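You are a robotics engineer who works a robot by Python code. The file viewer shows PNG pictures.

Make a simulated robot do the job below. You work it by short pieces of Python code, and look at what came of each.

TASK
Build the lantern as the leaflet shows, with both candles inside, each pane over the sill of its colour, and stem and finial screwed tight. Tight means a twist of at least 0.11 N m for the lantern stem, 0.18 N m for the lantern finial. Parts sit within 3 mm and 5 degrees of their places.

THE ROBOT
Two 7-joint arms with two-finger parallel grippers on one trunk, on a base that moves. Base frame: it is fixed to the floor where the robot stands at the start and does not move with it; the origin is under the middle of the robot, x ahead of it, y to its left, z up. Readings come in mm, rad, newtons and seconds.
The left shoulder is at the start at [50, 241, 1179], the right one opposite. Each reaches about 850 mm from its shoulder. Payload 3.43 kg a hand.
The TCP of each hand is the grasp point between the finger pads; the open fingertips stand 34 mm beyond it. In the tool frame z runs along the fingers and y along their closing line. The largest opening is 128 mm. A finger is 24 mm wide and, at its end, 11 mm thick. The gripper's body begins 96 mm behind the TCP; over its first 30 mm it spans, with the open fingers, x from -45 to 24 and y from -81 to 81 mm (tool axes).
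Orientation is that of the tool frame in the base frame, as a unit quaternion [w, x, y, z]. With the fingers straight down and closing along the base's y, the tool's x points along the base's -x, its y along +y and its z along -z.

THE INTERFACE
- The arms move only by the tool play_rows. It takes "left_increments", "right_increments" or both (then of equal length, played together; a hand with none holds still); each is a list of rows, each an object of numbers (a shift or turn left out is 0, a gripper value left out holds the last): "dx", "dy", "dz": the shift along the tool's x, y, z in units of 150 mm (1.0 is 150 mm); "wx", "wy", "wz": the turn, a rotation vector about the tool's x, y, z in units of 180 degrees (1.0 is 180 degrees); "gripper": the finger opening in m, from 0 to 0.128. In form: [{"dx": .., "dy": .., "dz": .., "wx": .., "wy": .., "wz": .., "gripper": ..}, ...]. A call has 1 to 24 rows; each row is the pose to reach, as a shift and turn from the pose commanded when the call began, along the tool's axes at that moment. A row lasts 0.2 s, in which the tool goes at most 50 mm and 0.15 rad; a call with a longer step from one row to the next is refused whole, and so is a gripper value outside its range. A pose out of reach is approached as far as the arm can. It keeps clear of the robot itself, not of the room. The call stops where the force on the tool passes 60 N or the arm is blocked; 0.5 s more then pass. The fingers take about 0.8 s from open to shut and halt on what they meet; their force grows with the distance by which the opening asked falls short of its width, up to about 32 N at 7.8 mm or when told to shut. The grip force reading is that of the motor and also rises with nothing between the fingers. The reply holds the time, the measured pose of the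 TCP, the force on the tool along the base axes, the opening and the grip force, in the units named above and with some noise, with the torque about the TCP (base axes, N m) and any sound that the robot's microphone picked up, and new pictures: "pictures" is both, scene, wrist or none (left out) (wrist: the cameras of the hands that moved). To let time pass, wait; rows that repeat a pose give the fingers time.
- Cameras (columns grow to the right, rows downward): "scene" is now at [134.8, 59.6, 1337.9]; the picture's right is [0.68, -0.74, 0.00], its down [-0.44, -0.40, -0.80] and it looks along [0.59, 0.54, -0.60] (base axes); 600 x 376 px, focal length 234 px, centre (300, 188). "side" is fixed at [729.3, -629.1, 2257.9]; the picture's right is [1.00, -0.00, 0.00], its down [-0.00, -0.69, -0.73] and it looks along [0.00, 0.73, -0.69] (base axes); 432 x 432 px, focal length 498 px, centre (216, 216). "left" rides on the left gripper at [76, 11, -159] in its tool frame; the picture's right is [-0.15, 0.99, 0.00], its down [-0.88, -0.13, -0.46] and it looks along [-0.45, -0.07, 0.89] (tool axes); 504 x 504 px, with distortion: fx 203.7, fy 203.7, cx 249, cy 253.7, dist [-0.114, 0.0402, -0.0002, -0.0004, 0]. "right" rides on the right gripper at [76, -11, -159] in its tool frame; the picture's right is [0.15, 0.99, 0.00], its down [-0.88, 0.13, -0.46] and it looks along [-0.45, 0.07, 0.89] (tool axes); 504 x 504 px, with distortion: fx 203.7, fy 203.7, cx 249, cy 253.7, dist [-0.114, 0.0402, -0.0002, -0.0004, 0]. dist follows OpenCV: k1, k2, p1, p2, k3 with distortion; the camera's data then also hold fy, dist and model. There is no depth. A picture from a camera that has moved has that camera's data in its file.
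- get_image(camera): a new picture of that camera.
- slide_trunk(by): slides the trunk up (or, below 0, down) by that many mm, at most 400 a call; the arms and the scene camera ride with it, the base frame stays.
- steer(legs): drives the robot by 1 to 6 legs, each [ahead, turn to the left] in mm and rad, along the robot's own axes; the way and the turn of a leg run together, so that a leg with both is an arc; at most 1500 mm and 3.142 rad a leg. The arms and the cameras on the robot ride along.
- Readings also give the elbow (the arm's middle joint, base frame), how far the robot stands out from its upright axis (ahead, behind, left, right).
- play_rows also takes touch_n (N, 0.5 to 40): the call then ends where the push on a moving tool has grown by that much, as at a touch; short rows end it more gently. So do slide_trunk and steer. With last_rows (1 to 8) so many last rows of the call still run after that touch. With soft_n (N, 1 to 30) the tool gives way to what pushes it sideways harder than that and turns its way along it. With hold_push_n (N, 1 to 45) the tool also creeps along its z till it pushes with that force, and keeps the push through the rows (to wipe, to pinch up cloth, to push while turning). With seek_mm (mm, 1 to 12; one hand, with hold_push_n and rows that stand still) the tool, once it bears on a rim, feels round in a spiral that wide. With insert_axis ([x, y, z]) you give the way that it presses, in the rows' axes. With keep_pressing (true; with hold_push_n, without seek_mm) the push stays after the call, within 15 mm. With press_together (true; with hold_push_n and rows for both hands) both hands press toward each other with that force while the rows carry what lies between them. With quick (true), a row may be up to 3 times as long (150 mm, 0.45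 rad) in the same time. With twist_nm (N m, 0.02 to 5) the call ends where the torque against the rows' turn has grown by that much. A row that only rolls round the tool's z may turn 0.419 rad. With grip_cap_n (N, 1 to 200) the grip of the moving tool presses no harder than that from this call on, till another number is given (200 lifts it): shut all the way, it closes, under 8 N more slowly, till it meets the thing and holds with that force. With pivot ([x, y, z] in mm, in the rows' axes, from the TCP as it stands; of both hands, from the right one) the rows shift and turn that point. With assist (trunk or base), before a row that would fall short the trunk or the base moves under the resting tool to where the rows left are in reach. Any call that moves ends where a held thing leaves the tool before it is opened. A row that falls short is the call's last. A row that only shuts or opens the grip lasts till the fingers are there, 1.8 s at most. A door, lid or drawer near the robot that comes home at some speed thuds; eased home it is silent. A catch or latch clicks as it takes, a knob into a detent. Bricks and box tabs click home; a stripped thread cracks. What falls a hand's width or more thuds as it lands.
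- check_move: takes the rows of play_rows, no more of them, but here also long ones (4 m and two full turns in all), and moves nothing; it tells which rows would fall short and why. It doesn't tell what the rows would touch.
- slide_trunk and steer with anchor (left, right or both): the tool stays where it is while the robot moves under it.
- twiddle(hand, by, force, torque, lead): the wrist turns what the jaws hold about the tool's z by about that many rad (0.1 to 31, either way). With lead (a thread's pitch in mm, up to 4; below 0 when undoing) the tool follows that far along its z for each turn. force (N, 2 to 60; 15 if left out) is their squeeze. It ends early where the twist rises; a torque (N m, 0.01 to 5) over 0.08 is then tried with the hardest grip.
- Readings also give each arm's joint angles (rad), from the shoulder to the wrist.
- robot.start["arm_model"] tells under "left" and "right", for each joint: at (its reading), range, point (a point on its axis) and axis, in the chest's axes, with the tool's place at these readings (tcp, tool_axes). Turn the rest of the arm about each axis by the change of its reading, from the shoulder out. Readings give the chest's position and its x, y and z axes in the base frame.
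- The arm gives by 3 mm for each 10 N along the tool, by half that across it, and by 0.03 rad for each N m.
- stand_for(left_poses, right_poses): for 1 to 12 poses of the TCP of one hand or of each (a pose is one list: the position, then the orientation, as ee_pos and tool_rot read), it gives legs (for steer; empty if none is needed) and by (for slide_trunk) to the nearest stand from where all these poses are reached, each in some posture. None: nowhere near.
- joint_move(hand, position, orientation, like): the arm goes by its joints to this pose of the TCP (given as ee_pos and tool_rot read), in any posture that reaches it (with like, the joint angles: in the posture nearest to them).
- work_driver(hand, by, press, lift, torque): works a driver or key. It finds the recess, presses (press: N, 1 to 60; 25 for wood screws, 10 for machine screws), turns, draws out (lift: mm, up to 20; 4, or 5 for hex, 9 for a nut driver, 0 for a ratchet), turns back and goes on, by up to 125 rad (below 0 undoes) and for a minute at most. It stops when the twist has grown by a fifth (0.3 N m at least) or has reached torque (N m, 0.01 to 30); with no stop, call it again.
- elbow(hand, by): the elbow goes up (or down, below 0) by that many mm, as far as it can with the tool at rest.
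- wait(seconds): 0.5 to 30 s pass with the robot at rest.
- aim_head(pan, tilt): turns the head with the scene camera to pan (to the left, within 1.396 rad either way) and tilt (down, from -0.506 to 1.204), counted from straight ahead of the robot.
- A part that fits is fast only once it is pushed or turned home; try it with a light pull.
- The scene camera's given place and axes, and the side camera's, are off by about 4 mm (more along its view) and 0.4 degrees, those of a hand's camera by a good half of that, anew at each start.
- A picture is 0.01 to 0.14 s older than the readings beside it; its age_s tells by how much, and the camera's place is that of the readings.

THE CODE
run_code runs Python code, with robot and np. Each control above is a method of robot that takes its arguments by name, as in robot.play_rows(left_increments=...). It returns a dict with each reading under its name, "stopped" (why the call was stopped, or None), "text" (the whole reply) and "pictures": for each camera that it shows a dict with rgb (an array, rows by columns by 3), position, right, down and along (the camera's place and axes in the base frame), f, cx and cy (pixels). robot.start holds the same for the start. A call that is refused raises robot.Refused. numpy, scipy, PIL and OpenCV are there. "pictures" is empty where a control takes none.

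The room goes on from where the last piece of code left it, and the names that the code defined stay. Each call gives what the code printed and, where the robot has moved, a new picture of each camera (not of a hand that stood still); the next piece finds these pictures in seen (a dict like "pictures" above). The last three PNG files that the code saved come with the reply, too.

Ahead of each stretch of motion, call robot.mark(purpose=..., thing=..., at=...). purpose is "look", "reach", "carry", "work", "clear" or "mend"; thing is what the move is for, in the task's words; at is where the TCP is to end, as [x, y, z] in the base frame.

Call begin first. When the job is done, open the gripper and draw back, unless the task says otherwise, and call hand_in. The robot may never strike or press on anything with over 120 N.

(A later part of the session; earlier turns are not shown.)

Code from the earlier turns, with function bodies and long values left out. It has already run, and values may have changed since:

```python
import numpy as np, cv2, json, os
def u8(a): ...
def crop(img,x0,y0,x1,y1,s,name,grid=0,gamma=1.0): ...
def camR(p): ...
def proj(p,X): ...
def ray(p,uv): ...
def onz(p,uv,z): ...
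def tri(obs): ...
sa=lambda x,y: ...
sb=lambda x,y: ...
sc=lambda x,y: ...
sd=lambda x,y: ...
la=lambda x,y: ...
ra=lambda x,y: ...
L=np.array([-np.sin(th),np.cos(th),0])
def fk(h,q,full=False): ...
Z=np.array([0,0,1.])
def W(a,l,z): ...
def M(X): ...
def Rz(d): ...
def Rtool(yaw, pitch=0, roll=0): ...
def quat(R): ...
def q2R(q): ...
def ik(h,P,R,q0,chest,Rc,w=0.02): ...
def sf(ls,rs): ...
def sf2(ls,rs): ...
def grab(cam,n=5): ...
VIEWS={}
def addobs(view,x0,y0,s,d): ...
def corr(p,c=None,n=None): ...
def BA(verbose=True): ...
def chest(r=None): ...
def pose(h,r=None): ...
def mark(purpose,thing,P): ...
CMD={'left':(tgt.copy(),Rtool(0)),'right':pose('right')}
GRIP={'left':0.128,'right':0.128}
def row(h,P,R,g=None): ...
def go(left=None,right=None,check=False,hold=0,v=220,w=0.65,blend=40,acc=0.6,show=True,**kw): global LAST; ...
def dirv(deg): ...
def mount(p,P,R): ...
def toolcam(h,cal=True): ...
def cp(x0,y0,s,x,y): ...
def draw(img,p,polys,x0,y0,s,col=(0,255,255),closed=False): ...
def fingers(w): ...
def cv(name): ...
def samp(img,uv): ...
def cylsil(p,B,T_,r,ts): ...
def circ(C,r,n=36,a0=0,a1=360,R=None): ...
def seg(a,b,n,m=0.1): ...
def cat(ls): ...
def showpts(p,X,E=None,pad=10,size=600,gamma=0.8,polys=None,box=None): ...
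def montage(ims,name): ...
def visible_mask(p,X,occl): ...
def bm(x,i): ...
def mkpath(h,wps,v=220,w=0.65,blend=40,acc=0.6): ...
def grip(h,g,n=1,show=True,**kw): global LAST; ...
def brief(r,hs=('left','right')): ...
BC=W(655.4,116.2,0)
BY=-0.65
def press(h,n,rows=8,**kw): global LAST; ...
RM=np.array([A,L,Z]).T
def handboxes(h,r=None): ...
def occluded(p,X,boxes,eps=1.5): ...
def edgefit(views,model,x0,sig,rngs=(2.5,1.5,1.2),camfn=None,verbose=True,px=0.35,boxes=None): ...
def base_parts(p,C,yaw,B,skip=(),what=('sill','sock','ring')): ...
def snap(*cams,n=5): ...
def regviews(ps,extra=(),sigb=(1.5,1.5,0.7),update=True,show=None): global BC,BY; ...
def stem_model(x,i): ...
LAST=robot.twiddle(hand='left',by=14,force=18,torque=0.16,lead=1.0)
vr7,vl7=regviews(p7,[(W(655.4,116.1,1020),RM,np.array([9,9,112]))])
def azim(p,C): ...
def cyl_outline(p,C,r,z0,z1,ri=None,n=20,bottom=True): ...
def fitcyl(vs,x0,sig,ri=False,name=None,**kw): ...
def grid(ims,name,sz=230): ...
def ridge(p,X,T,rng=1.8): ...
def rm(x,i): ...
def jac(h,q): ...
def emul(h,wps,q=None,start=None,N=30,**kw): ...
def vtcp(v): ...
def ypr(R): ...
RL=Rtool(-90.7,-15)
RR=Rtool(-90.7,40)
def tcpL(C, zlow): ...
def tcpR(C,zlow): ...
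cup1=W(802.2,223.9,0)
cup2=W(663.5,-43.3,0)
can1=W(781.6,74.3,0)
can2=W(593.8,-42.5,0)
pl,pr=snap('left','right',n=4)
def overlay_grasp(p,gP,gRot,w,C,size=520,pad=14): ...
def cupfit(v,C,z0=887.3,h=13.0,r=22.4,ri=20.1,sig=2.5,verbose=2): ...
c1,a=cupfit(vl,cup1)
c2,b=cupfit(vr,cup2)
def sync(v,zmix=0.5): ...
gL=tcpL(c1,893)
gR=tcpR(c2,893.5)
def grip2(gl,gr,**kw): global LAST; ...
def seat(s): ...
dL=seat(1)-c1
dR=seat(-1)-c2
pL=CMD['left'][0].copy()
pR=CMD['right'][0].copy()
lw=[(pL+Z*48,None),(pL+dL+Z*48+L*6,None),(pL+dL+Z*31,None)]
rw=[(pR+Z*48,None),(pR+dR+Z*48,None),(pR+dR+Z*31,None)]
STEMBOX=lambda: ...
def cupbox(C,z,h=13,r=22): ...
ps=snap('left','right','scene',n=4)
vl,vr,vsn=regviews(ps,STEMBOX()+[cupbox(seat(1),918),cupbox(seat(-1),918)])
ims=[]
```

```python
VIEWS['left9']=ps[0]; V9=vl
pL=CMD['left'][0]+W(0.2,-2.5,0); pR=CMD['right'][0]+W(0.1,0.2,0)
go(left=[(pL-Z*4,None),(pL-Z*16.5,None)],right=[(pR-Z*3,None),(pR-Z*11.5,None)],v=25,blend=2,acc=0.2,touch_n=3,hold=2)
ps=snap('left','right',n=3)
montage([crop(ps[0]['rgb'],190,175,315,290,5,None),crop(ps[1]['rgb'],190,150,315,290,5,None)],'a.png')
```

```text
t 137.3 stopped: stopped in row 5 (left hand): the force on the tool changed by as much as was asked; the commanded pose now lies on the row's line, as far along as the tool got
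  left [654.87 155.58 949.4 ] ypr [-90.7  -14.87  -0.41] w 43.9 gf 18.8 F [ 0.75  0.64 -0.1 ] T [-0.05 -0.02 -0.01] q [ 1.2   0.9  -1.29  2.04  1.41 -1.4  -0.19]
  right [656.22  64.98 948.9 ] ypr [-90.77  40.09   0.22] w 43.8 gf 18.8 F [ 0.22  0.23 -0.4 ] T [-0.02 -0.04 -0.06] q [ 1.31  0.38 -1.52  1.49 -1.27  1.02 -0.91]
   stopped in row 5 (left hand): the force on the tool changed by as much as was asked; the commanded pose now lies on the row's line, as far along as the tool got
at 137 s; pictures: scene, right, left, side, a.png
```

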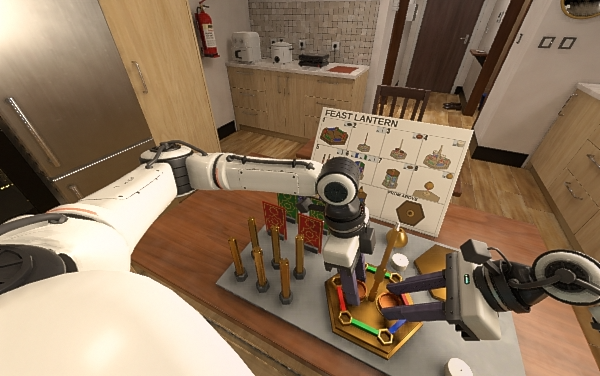

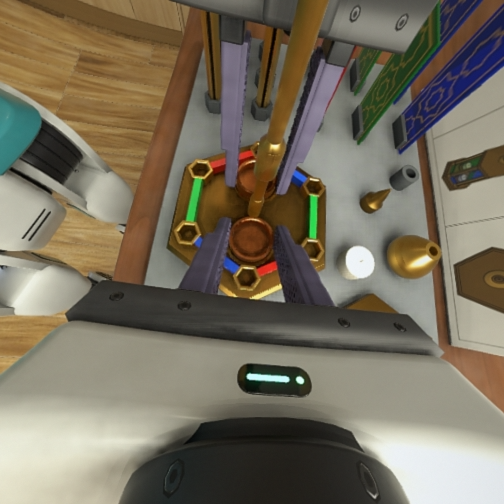

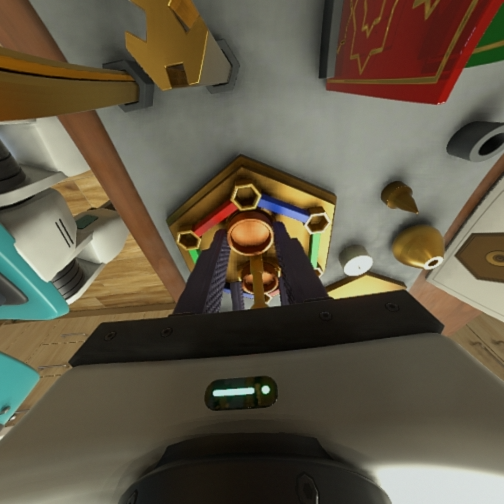

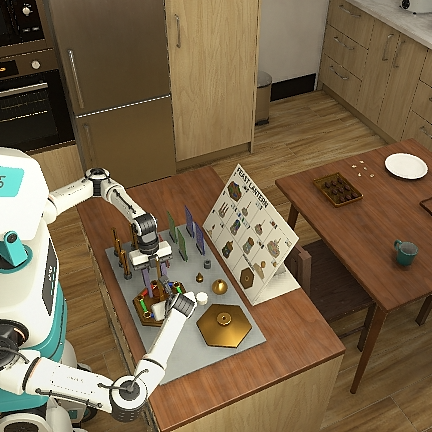

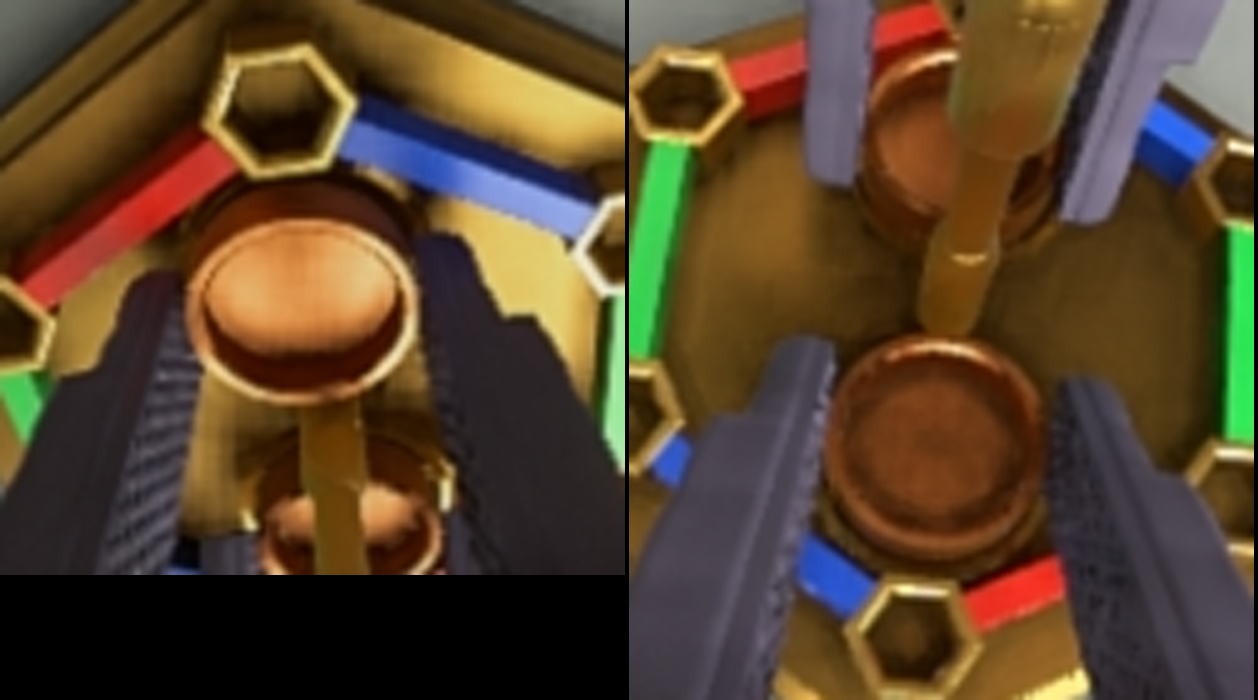

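```python
ps=snap('left','right','scene',n=4)
vl,vr,vsn=regviews(ps,STEMBOX()+[cupbox(seat(1),908),cupbox(seat(-1),908)],show='b.png')
for v in(vl,vr): P,R=vtcp(v); print(M(P),ypr(R))
def cupfit3(vs,C,z0,h=13.0,r=22.4,ri=20.1,boxes=None):
    def md(x,i):
        az=azim(vs[i],C); c_=W(x[0],x[1],x[2]); return cat([circ(c_+Z*h,ri,24,az+100,az+260),circ(c_+Z*h,r+0.2,24,az+100,az+260)][:1]+[circ(c_+Z*h,ri,10,az-60,az+60)])
    x,E=edgefit(vs,md,list(M(C)[:2])+[z0],[2,2,3],rngs=(2,1.3,1),boxes=boxes)
    return x,[showpts(vs[i],md(x,i)[0],E[i],pad=14,size=400) for i in range(len(vs))]
xl,il=cupfit3([vl,vr],seat(1),908,boxes=STEMBOX()); xr_,ir=cupfit3([vl,vr],seat(-1),908,boxes=STEMBOX()+[cupbox(seat(1),908,r=16)])
print('offsets',xl[:2]-M(seat(1))[:2],xr_[:2]-M(seat(-1))[:2])
montage(il+ir,'a.png')
```

```text
fit [655.93 117.44  -0.67] +- [0.56 0.56 0.12] n/med [(67, 0.24), (81, 0.15), (75, 0.13)]
  view shifts [[-0.2, -0.1, 1.2, 0.1, -0.4, -0.2], [-0.4, -0.2, 0.1, 0.3, -0.3, -0.1], [-0.2, -0.6, 0.5, 0.9, -0.6, 0.0]]
[654.91 155.6  948.55] [-90.58 -14.92  -0.39]
[654.64  65.49 947.9 ] [-90.66  40.17   0.09]
fit [655.77 152.61 908.36] +- [0.29 0.29 0.42] n/med [(18, 0.51), (9, 0.22)]
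fit [655.95  80.99 908.89] +- [0.3  0.22 0.31] n/med [(18, 0.12), (19, 0.19)]
offsets [-0.58 -0.82] [ 0.44 -0.45]
at 137 s; pictures: b.png, a.png
```

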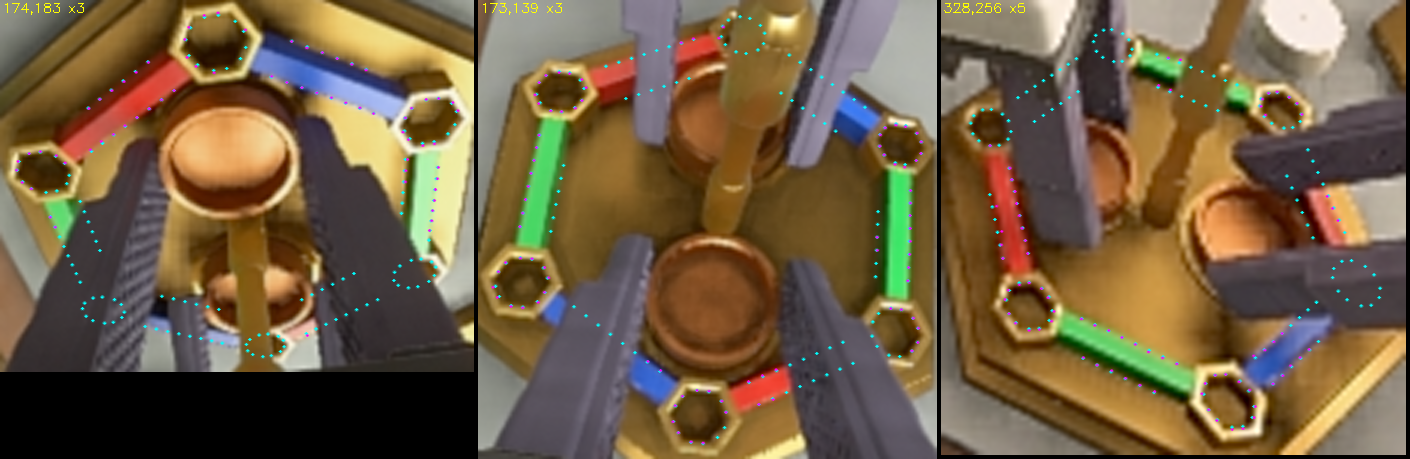

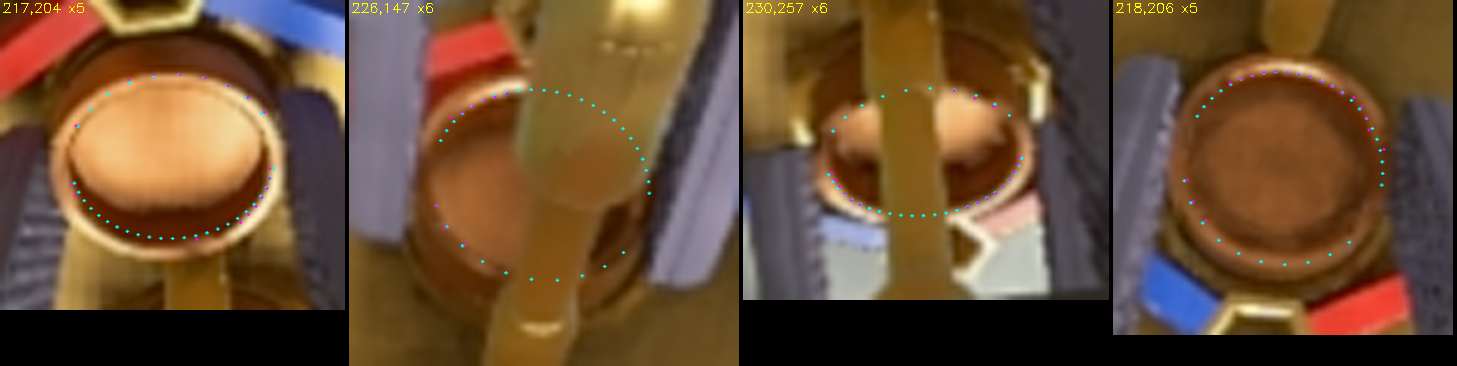

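```python
pL=CMD['left'][0]+W(0.9,1.1,0); pR=CMD['right'][0]+W(0,0.4,0)
go(left=[(pL-Z*0.8,None),(pL-Z*4,None)],right=[(pR-Z*0.8,None),(pR-Z*4,None)],v=8,blend=1,acc=0.2,touch_n=4,hold=2)
```

```text
t 138.9 stopped: stopped in row 5 (left hand): the force on the tool changed by as much as was asked; the commanded pose now lies on the row's line, as far along as the tool got
  left [656.06 157.89 946.8 ] ypr [-90.63 -14.76  -0.22] w 43.9 gf 18.9 F [0.18 0.14 0.3 ] T [-0.02 -0.01 -0.03] q [ 1.17  0.9  -1.27  2.04  1.4  -1.41 -0.2 ]
  right [655.65  64.7  945.1 ] ypr [-90.77  40.09   0.22] w 43.8 gf 19.0 F [0.67 0.02 0.4 ] T [ 0.02 -0.01  0.  ] q [ 1.31  0.38 -1.52  1.49 -1.28  1.02 -0.92]
   stopped in row 5 (left hand): the force on the tool changed by as much as was asked; the commanded pose now lies on the row's line, as far along as the tool got
at 139 s; pictures: scene, side
```

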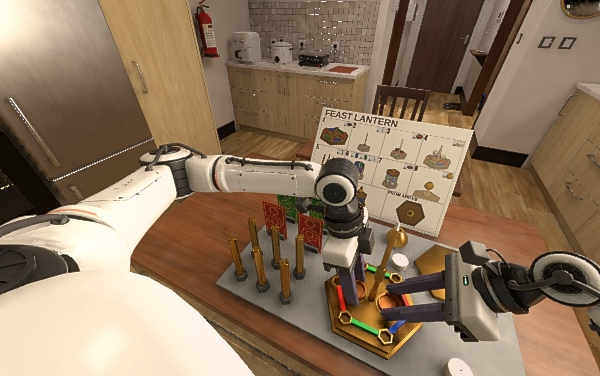

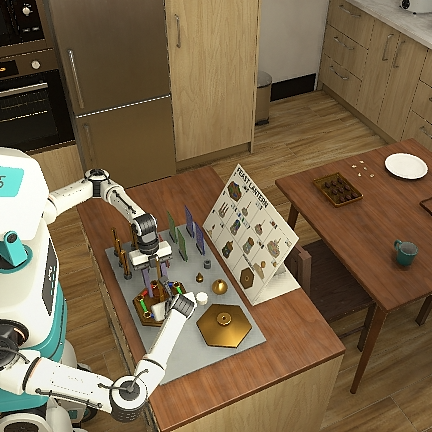

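```python
gL=tcpL(can1,900.3); gR=tcpR(can2,901.0)
pL=CMD['left'][0].copy(); pR=CMD['right'][0].copy()
lw=[(pL+Z*42+L*6,None),(W(775,163,990),RL,0.046),(gL+Z*54,RL),(gL+Z*22,RL)]
rw=[(pR+Z*38-L*4,None),(gR+Z*48,RR,0.046),(gR+Z*22,RR)]
def segdist(a,b,p):
    t=np.clip((p-a)@(b-a)/((b-a)@(b-a)),0,1); return np.linalg.norm(a+t*(b-a)-p)
top=M(BC+Z*1130)
for o in emul('left',lw,N=8,blend=20): print(o[1],o[2],round(segdist(o[1],o[2],top)))
mark('clear','the two candle cups',pL+Z*42)
grip2(0.050,0.050)
mark('reach','both candles',gL)
go(left=lw,right=rw,v=170,blend=20,hold=1)
print('cmd',M(CMD['left'][0]),M(CMD['right'][0]))
pl,pr,psn=snap('left','right','scene',n=4)
def canfit(v,C,z0=887.6,h=22.0,r=18.25,boxes=[]):
    az=azim(v,C)
    def md(x,i):
        c_=W(x[0],x[1],0); return cat([circ(c_+Z*(z0+h),r,24,az+80,az+280),circ(c_+Z*(z0+h),r,12,az-60,az+60)])
    x,E=edgefit([v],md,M(C)[:2],[2.5,2.5],rngs=(2.2,1.3,1),boxes=boxes)
    return W(x[0],x[1],0),showpts(v,md(x,0)[0],E[0],pad=22,size=450)
vl,vr=corr(pl),corr(pr)
k1,a=canfit(vl,can1); k2,b=canfit(vr,can2); montage([a,b,crop(psn['rgb'],320,250,430,365,4,None)],'a.png')
for v in(vl,vr): P,R=vtcp(v); print(M(P),ypr(R))
```

```text
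[ 582.71  510.24 1155.02] [ 656.83  220.43 1184.61] 117
[ 584.64  511.43 1165.5 ] [ 660.63  224.09 1210.49] 134
[ 592.37  500.26 1168.86] [ 702.29  224.68 1217.2 ] 146
[ 603.51  480.46 1170.58] [ 753.59  224.3  1217.72] 169
[ 618.4   445.49 1171.27] [ 778.05  195.12 1218.03] 169
[ 629.69  404.47 1171.51] [ 781.66  149.08 1216.69] 148
[ 629.54  396.06 1162.77] [ 782.42  139.4  1196.16] 134
[ 628.57  396.14 1158.37] [ 782.42  139.4  1186.19] 130
t 139.9 stopped: None
  left [656.11 157.98 946.8 ] ypr [-90.63 -14.76  -0.22] w 49.9 gf 0.0 F [-0.41  0.3  -0.5 ] T [-0.   -0.01  0.  ] q [ 1.17  0.9  -1.27  2.04  1.4  -1.41 -0.2 ]
  right [655.65  64.7  945.1 ] ypr [-90.77  40.09   0.22] w 49.9 gf 0.0 F [-0.19  0.31 -0.5 ] T [-0.03 -0.01  0.03] q [ 1.31  0.38 -1.52  1.49 -1.28  1.02 -0.92]
   left_mean force: [0.28, 0.0, -0.04] | right_mean force: [0.27, -0.1, 0.1]
t 142.7 stopped: None
  left [782.58  78.9  958.3 ] ypr [-90.59 -14.78  -0.07] w 45.7 gf 0.1 F [-0.26 -0.32  0.1 ] T [0.03 0.03 0.01] q [ 1.29  0.52 -1.26  1.37  1.42 -1.46 -0.48]
  right [593.64 -57.2  955.2 ] ypr [-90.54  40.13   0.41] w 46.0 gf 0.1 F [-0.49 -0.1   0.8 ] T [ 0.02 -0.01  0.01] q [ 1.26  0.78 -1.45  1.75 -1.21  1.1  -1.06]
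cmd [781.65  78.27 958.25] [593.62 -57.46 956.76]
fit [780.73  74.28] +- [0.2  0.22] n/med [(36, 0.13)]
fit [593.57 -42.57] +- [0.2  0.21] n/med [(34, 0.14)]
[780.48  79.   958.54] [-90.64 -14.99  -0.16]
[591.54 -58.1  956.46] [-90.43  40.18   0.54]
at 143 s; pictures: scene, right, left, side, a.png
```

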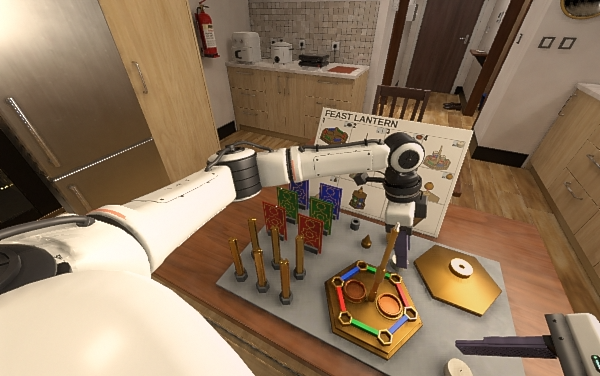

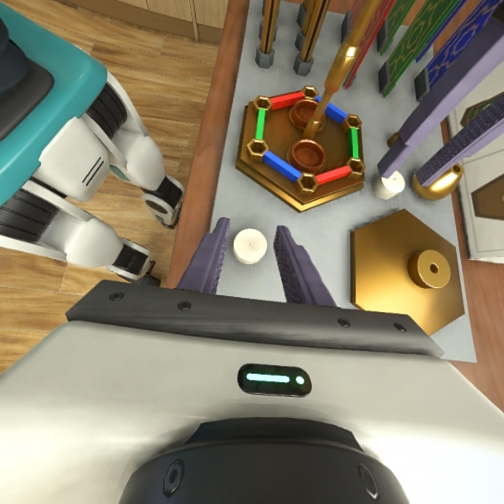

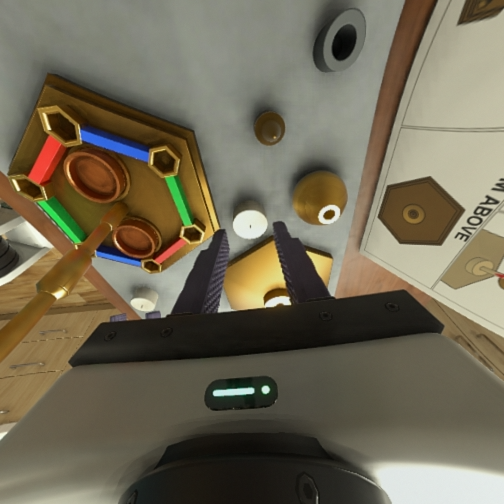

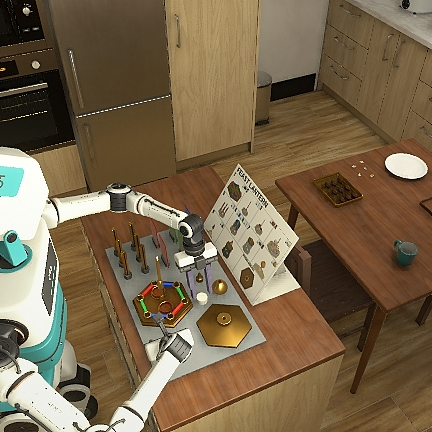

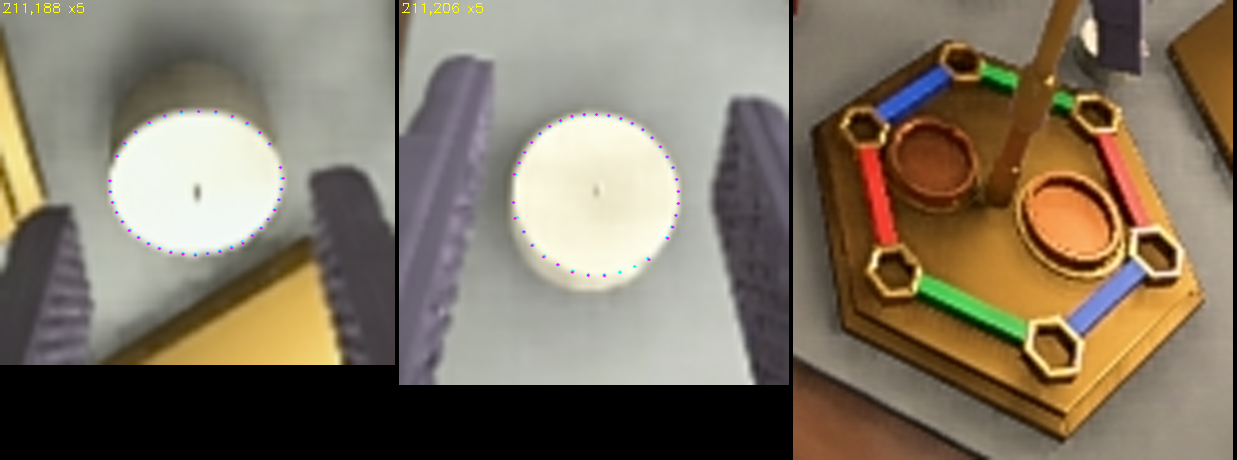

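```python
VIEWS['left10']=pl; VIEWS['right10']=pr
wl,wr,wsn=regviews([pl,pr,psn],STEMBOX()+[cupbox(seat(1),906),cupbox(seat(-1),906)])
xl,il=cupfit3([wl,wr,wsn],seat(1),906,boxes=STEMBOX()); xr_,ir=cupfit3([wl,wr,wsn],seat(-1),906,boxes=STEMBOX())
print('cup offsets',xl[:2]-M(seat(1))[:2],xr_[:2]-M(seat(-1))[:2])
sync(vl); sync(vr)
gL=tcpL(k1,900.3); gR=tcpR(k2,901.0)
go(left=[(gL+Z*12,RL),(gL,RL)],right=[(gR+Z*12,RR),(gR,RR)],v=60,blend=6,acc=0.3)
grip2(0.031,0.031)
zL0=pose('left')[0][2]; zR0=pose('right')[0][2]
sL=W(xl[0],xl[1],0); sR=W(xr_[0],xr_[1],0)
eL=gL+sL-k1; eR=gR+sR-k2
lw=[(gL+Z*50,None),(W(775,163,gL[2]+50),None),(eL+Z*50+L*3,None),(eL+Z*38,None)]
rw=[(gR+Z*50,None),(eR+Z*50,None),(eR+Z*38,None)]
mark('carry','both candles',eL+Z*20)
go(left=lw,right=rw,v=150,blend=[18,18,8],hold=1)
ps=snap('left','right','scene',n=4)
vl,vr,vsn=regviews(ps,STEMBOX()+[cupbox(seat(1),906,40),cupbox(seat(-1),906,40)])
def canfit3(vs,C,z0,h=22.0,r=18.25,boxes=None):
    def md(x,i):
        c_=W(x[0],x[1],x[2]); return circ(c_+Z*h,r,40)
    x,E=edgefit(vs,md,list(M(C)[:2])+[z0],[2,2,2],rngs=(2.5,1.3,1),boxes=boxes)
    return x,[showpts(vs[i],md(x,i)[0],E[i],pad=14,size=360) for i in range(len(vs))]
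def thin(): return [(c,R,hx-[2.5,2.5,1]) for c,R,hx in handboxes('left')+handboxes('right')]
yl,il=canfit3([vl,vr],seat(1),887.6+pose('left')[0][2]-zL0,boxes=STEMBOX()+thin()); yr,ir=canfit3([vl,vr],seat(-1),887.6+pose('right')[0][2]-zR0,boxes=STEMBOX()+thin())
print('offsets',yl[:2]-M(seat(1))[:2],yr[:2]-M(seat(-1))[:2])
for v in(vl,vr): P,R=vtcp(v); print(M(P),ypr(R))
print(M(eL),M(eR))
montage(il+ir,'a.png')
```

```text
fit [655.25 117.19  -0.69] +- [0.56 0.56 0.1 ] n/med [(127, 0.23), (147, 0.24), (136, 0.14)]
  view shifts [[0.3, 0.2, 0.7, -0.2, 0.3, -0.4], [-0.3, -0.2, 0.3, 0.1, -0.4, 0.0], [-0.3, -0.3, 0.3, 0.3, -0.6, 0.1]]
fit [654.47 152.66 904.52] +- [0.24 0.17 0.26] n/med [(28, 0.13), (17, 0.5), (32, 0.19)]
fit [654.87  81.44 904.92] +- [0.2  0.2  0.19] n/med [(31, 0.21), (31, 0.19), (26, 0.21)]
cup offsets [-1.22 -0.52] [0.05 0.25]
t 144.0 stopped: None
  left [781.2  74.8 934.8] ypr [-90.59 -14.78  -0.07] w 45.7 gf 0.1 F [ 0.12  0.49 -0.1 ] T [-0.    0.02 -0.02] q [ 1.26  0.51 -1.27  1.35  1.4  -1.42 -0.5 ]
  right [595.53 -55.55 933.9 ] ypr [-90.79  39.79  -0.2 ] w 46.0 gf 0.0 F [-0.49 -0.1   0.6 ] T [ 0.02  0.05 -0.02] q [ 1.23  0.76 -1.47  1.71 -1.23  1.09 -1.09]
t 145.0 stopped: None
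  left [781.91  74.91 934.9 ] ypr [-90.59 -14.78  -0.07] w 35.4 gf 18.8 F [-0.09 -0.18  0.3 ] T [ 0.   -0.01 -0.01] q [ 1.26  0.51 -1.27  1.35  1.4  -1.42 -0.5 ]
  right [595.48 -55.64 933.9 ] ypr [-90.79  39.79  -0.2 ] w 35.0 gf 18.3 F [ 0.28 -0.35 -0.3 ] T [ 0.05 -0.    0.02] q [ 1.23  0.76 -1.47  1.71 -1.23  1.09 -1.09]
   left_mean force: [0.23, 0.04, -0.01] | right_mean force: [-0.02, -0.11, 0.24]
t 147.8 stopped: None
  left [655.18 153.66 973.  ] ypr [-90.59 -14.78  -0.07] w 35.4 gf 18.4 F [ 0.31  0.19 -0.5 ] T [ 0.   -0.01  0.01] q [ 1.21  0.89 -1.23  2.05  1.44 -1.46 -0.17]
  right [656.48  69.06 974.1 ] ypr [-90.79  39.79  -0.2 ] w 35.0 gf 18.2 F [-0.72  0.12 -0.8 ] T [ 0.02 -0.01  0.02] q [ 1.35  0.37 -1.5   1.5  -1.26  1.06 -0.87]
fit [656.07 117.43  -0.6 ] +- [0.57 0.56 0.13] n/med [(89, 0.23), (74, 0.24), (81, 0.11)]
  view shifts [[-0.3, -0.4, 0.9, 0.5, -0.2, -0.4], [-0.6, 0.4, 0.4, -0.4, -0.5, 0.0], [-0.2, -0.7, 0.4, 1.0, -0.3, 0.1]]
fit [654.75 152.58 925.29] +- [0.16 0.22 0.29] n/med [(39, 0.13), (15, 0.14)]
fit [656.62  82.73 926.63] +- [0.16 0.21 0.4 ] n/med [(19, 0.15), (37, 0.15)]
offsets [-1.7  -0.85] [0.93 1.3 ]
[654.71 154.04 971.73] [-90.62 -14.96  -0.14]
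[655.91  69.27 973.15] [-90.78  39.85  -0.1 ]
[654.52 156.63 936.25] [654.69  66.48 934.76]
at 148 s; pictures: scene, right, left, side, a.png
```

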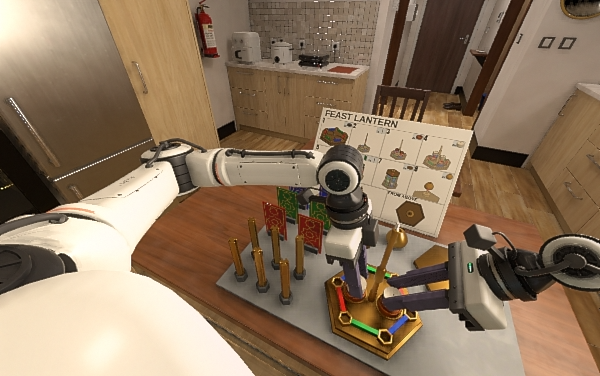

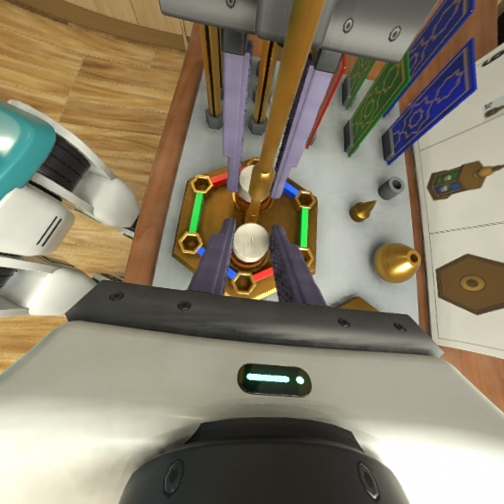

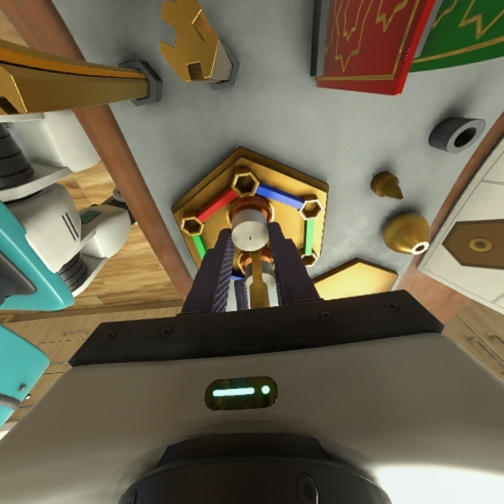

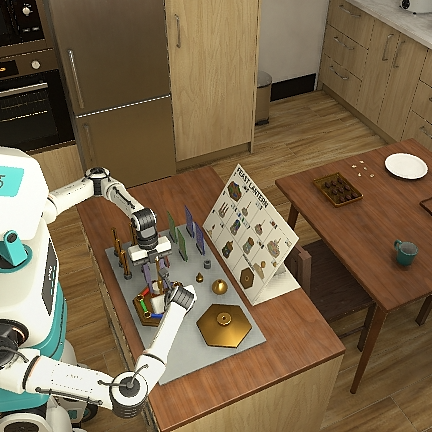

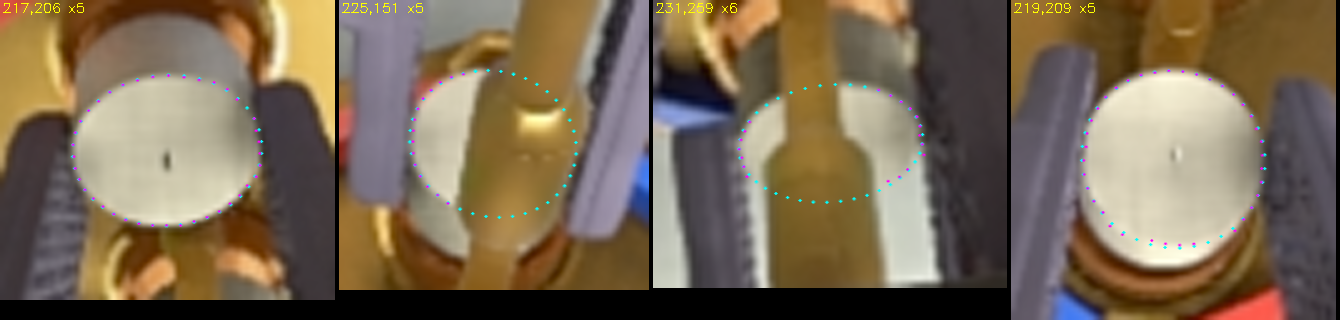

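```python
pL=CMD['left'][0]+W(0.6,0.4,0); pR=CMD['right'][0]+W(-0.7,-1.0,0)
go(left=[(pL-Z*4,None),(pL-Z*21,None)],right=[(pR-Z*4,None),(pR-Z*22.2,None)],v=22,blend=2,acc=0.2,touch_n=7,hold=2)
print(pose('left')[0][2]-zL0,pose('right')[0][2]-zR0)
ps=snap('left','right','scene',n=4)
vl,vr,vsn=regviews(ps,STEMBOX()+[cupbox(seat(1),906,24),cupbox(seat(-1),906,24)])
yl,il=canfit3([vl,vr],seat(1),887.6+pose('left')[0][2]-zL0,boxes=STEMBOX()+thin()); yr,ir=canfit3([vl,vr],seat(-1),887.6+pose('right')[0][2]-zR0,boxes=STEMBOX()+thin())
print('offsets',yl[:2]-M(seat(1))[:2],yr[:2]-M(seat(-1))[:2])
montage(il+ir,'a.png')
```

```text
t 149.8 stopped: stopped in row 7 (right hand): the force on the tool changed by as much as was asked; the commanded pose now lies on the row's line, as far along as the tool got
  left [655.16 154.56 958.3 ] ypr [-90.59 -14.78  -0.07] w 35.4 gf 19.3 F [-0.09  0.04  0.1 ] T [-0.01  0.02  0.  ] q [ 1.18  0.89 -1.24  2.04  1.41 -1.44 -0.19]
  right [656.71  65.3  956.7 ] ypr [-90.77  39.7   -0.12] w 35.0 gf 19.0 F [ 0.06 -0.58  1.4 ] T [ 0.   -0.02 -0.01] q [ 1.32  0.37 -1.5   1.49 -1.27  1.04 -0.9 ]
   stopped in row 7 (right hand): the force on the tool changed by as much as was asked; the commanded pose now lies on the row's line, as far along as the tool got
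23.399999999999977 22.800000000000068
fit [656.4  117.36  -0.46] +- [0.56 0.56 0.12] n/med [(81, 0.2), (80, 0.23), (79, 0.23)]
  view shifts [[-0.8, -0.5, 0.4, 0.4, -0.8, -0.2], [-0.2, 0.8, 0.8, -0.4, -0.2, 0.1], [-0.1, -0.8, 0.4, 1.1, -0.4, -0.3]]
fit [656.05 152.95 910.02] +- [0.15 0.21 0.29] n/med [(40, 0.13), (15, 0.15)]
fit [657.11  80.73 910.01] +- [0.15 0.18 0.34] n/med [(22, 0.15), (38, 0.14)]
offsets [-0.64 -0.41] [ 1.   -0.63]
at 150 s; pictures: scene, right, left, side, a.png
```

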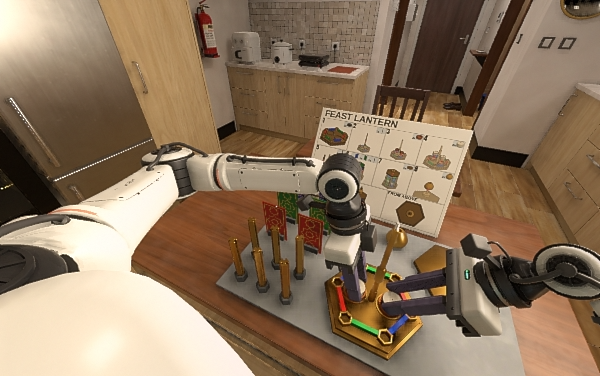

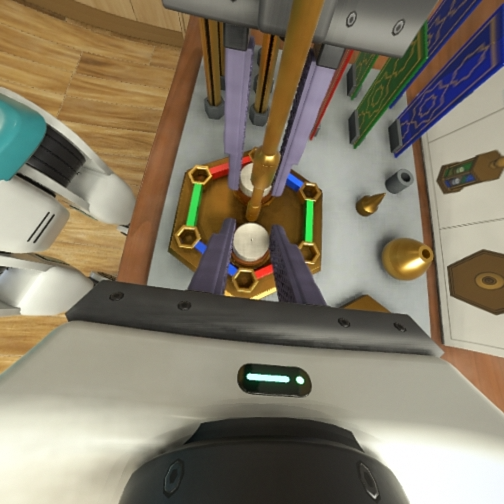

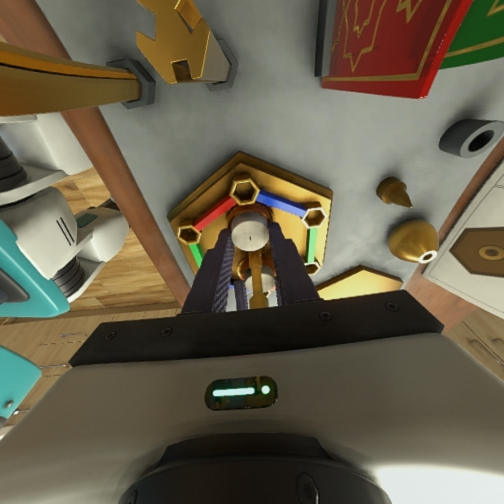

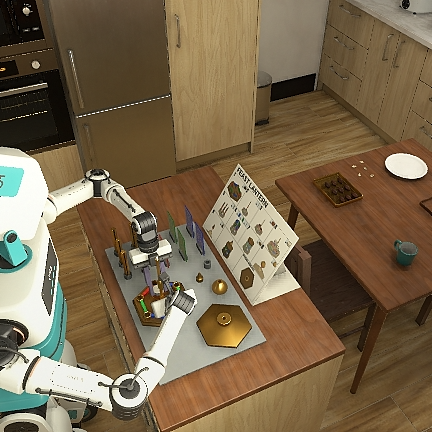

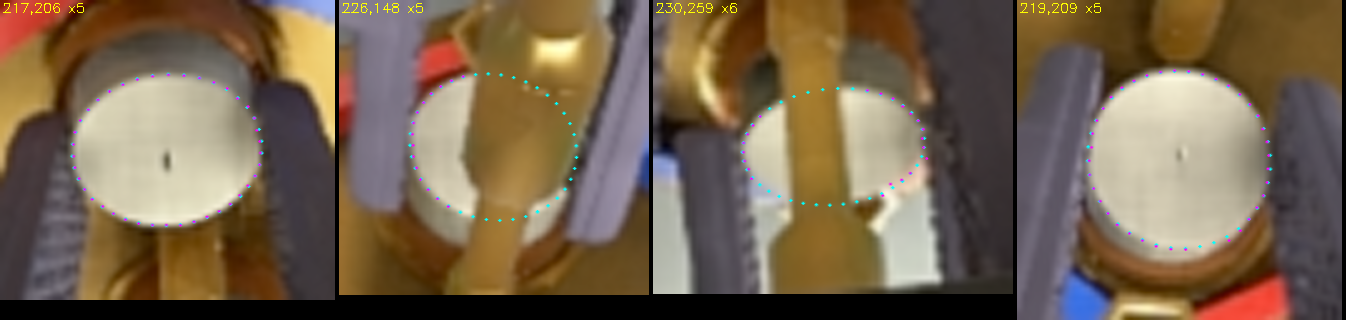

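```python
VIEWS['left11']=ps[0]; V11=vl
def hexprofile(ap,gw,gd):
    pts=[]
    for j in range(6):
        n=np.array([np.cos(np.radians(30+60*j)),np.sin(np.radians(30+60*j))]); t=np.array([-n[1],n[0]]); s=ap*np.tan(np.pi/6)
        if j%2==0: pts+=[n*ap-t*s,n*ap-t*gw/2,n*(ap-gd)-t*gw/2,n*(ap-gd)+t*gw/2,n*ap+t*gw/2]
        else: pts+=[n*ap-t*s]
    return np.array(pts)
def posttop(C,yaw,ap=8,gw=4,gd=4):
    pr=hexprofile(ap,gw,gd); return C+np.outer(pr[:,0],dirv(yaw))+np.outer(pr[:,1],dirv(yaw+90))
vv=[V11,V9,vl7]
def pm(x,i):
    pts=posttop(W(x[0],x[1],x[2]),x[3],x[4],x[5],x[6]); ls=[]
    for k in range(len(pts)):
        a_,b_=pts[k],pts[(k+1)%len(pts)]; n=[2,3,3,3,2,6][k%6]
        ls.append(seg(a_,b_,n,0.3 if n<6 else 0.15))
    return cat(ls)
x0=[652.3,282.3,1019.5,-0.6,8,4,4]
montage([showpts(v,pm(x0,0)[0],None,pad=10,size=500,polys=[np.vstack([posttop(W(*x0[:3]),*x0[3:])]*2)]) for v in vv],'a.png')
xp,E=edgefit(vv,pm,x0,[2,2,2,3,1,1,1],rngs=(5,3,2,1.5),boxes=[])
montage([showpts(v,pm(xp,0)[0],None,pad=10,size=500,polys=[np.vstack([posttop(W(*xp[:3]),*xp[3:])]*2)]) for v in vv],'b.png')
```

```text
fit [ 652.38  282.65 1019.86   -0.37    8.28    4.15    3.94] +- [0.09 0.06 0.38 0.49 0.05 0.12 0.08] n/med [(22, 0.2), (32, 0.18), (55, 0.4)]
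at 150 s; pictures: a.png, b.png
```

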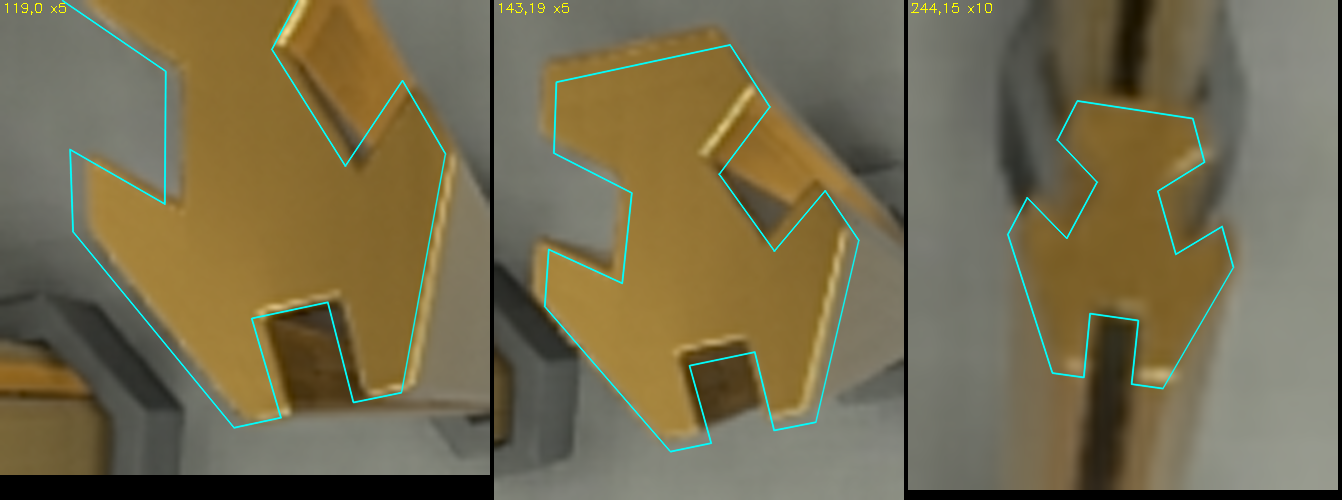

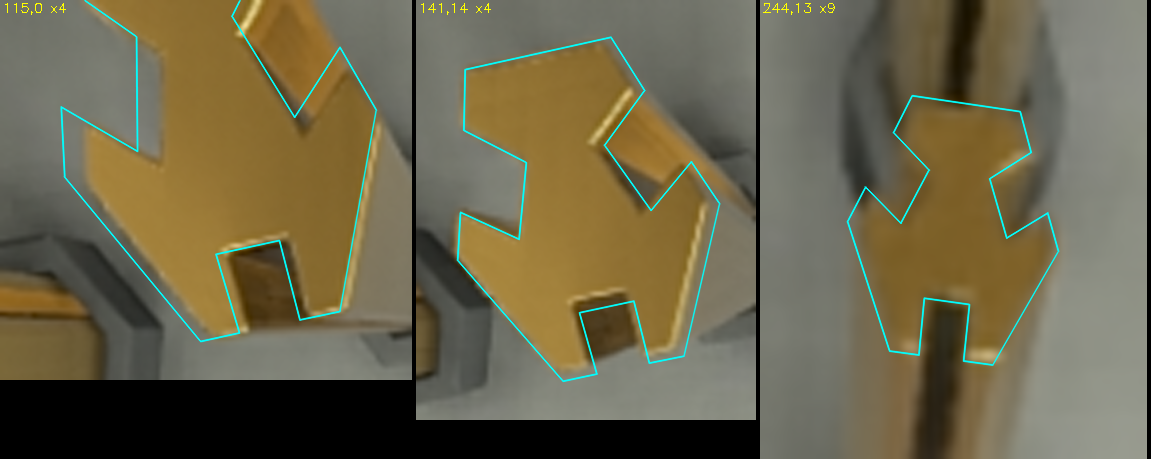

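```python
mark('clear','both candles',CMD['left'][0]+Z*110)
grip2(0.043,0.043)
POSTS={'F':(652.3,282.4),'C':(587.0,283.0),'E':(652.9,342.4),'B':(587.6,343.0),'D':(653.4,402.5),'A':(588.1,403.0)}
ZG=1022.5; PY=-0.55
pL=CMD['left'][0].copy(); pR=CMD['right'][0].copy()
Rg=Rtool(-60+PY)
lw=[(pL+Z*70+L*10,None),(W(653,215,1078),Rtool(-75,-7),0.030),(W(*POSTS['F'],1078),Rg),(W(*POSTS['F'],ZG),Rg)]
rw=[(pR+Z*35-L*6,None),(W(656,-55,1028),RR)]
for o in emul('left',lw,N=6,blend=20): print(o[0],o[1],o[2])
mark('reach','first post',W(*POSTS['F'],ZG))
go(left=lw,right=rw,v=170,blend=[25,25,14],hold=1)
pl,pr,psn=snap('left','right','scene',n=4)
wl,wr,wsn=regviews([pl,pr,psn],STEMBOX()+[cupbox(seat(1),906,24),cupbox(seat(-1),906,24)])
yl,il=canfit3([wl,wr,wsn],seat(1),909,boxes=STEMBOX()); yr,ir=canfit3([wl,wr,wsn],seat(-1),909,boxes=STEMBOX())
print('candle offsets',yl[:2]-M(seat(1))[:2],yr[:2]-M(seat(-1))[:2])
def post_in_hand(p,z0,w=None,show=True):
    tc=dict(toolcam('left'),rgb=p['rgb'],boxes=[])
    def top(x): 
        pr=hexprofile(8,4,4); a=np.radians(x[3]); Rr=np.array([[np.cos(a),-np.sin(a)],[np.sin(a),np.cos(a)]]); q=pr@Rr.T
        return np.stack([q[:,0]+x[0],q[:,1]+x[1],np.full(len(q),x[2])],1)
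    best=None
    for a0 in (0,60):
        def md(x,i):
            pts=top(x); return cat([seg(pts[k],pts[(k+1)%18],[1,2,2,2,1,4][k%6],0.3 if k%6 in(1,2,3) else (0.5 if k%6<5 else 0.2)) for k in range(18)])
        x,E=edgefit([tc],md,[0,0,z0,a0],[3,3,1,2],rngs=(2.5,1.5,1.0),verbose=False)
        sc=E[0][2].sum()
        if best is None or sc>best[0]: best=(sc,x)
    x=best[1]; print('post top in tool',x)
    return x,showpts(tc,top(x),None,pad=30,size=600,polys=[np.vstack([top(x)]*2)])
x,im=post_in_hand(pl,3); montage([im,crop(pr['rgb'],170,20,340,230,3,None)],'a.png')
print(M(vtcp(wl)[0]))
```

```text
t 150.6 stopped: None
  left [657.35 154.74 957.1 ] ypr [-90.59 -14.78  -0.07] w 43.6 gf 0.0 F [-0.21 -0.45 -0.1 ] T [0.   0.   0.03] q [ 1.18  0.89 -1.24  2.04  1.41 -1.44 -0.19]
  right [655.02  66.43 955.8 ] ypr [-90.79  39.79  -0.2 ] w 43.1 gf 0.0 F [-0.1   0.27 -0.8 ] T [-0.02  0.01  0.03] q [ 1.32  0.37 -1.51  1.49 -1.28  1.04 -0.89]
   left_mean force: [-0.07, -0.19, 0.57] | right_mean force: [0.3, -0.23, 0.74]
[ 1.22  0.9  -1.22  2.05  1.46 -1.48 -0.18] [ 585.76  507.44 1161.93] [ 655.93  218.79 1208.  ]
[ 1.33  0.92 -1.15  2.07  1.58 -1.6  -0.13] [ 587.97  511.66 1185.87] [ 653.75  229.11 1264.63]
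[ 1.43  0.96 -1.13  2.09  1.65 -1.76  0.08] [ 585.41  519.27 1207.39] [ 646.33  241.45 1304.7 ]
[ 1.46  1.05 -1.13  2.1   1.69 -1.86  0.21] [ 568.87  541.88 1215.73] [ 649.32  269.36 1313.81]
[ 1.39  1.11 -1.17  2.12  1.63 -1.82  0.24] [ 554.81  557.07 1206.68] [ 652.29  282.45 1280.48]
[ 1.34  1.12 -1.2   2.13  1.58 -1.77  0.23] [ 551.68  559.6  1199.96] [ 652.29  282.45 1258.5 ]
t 153.2 stopped: None
  left [ 653.53  282.86 1020.5 ] ypr [-60.84   0.11   0.33] w 30.6 gf 0.1 F [ 0.35  0.28 -0.2 ] T [-0.02 -0.01  0.  ] q [ 1.3   1.12 -1.18  2.14  1.55 -1.76  0.23]
  right [ 658.46  -53.33 1029.7 ] ypr [-90.85  39.97  -0.18] w 43.1 gf 0.0 F [0.44 0.23 0.3 ] T [-0.    0.02  0.04] q [ 1.4   0.61 -1.38  1.49 -1.12  1.28 -1.06]
fit [655.85 117.53  -0.66] +- [0.59 0.61 0.14] n/med [(41, 0.12), (126, 0.12), (133, 0.13)]
  view shifts [[-0.3, -0.1, 0.1, 0.2, -0.2, 0.1], [-0.2, 0.6, 0.1, -0.6, -0.0, -0.1], [-0.3, -0.5, 0.6, 0.8, -0.6, 0.0]]
fit [656.23 153.62 909.25] +- [0.29 0.33 0.53] n/med [(7, 0.42), (22, 0.29), (40, 0.15)]
fit [655.6   80.45 909.71] +- [0.27 0.3  0.5 ] n/med [(0, 0), (38, 0.28), (39, 0.24)]
candle offsets [-0.04  0.09] [ 0.16 -1.09]
post top in tool [-1.   -1.56  2.8  59.94]
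[ 653.69  283.75 1020.1 ]
at 153 s; pictures: scene, right, left, side, a.png
```

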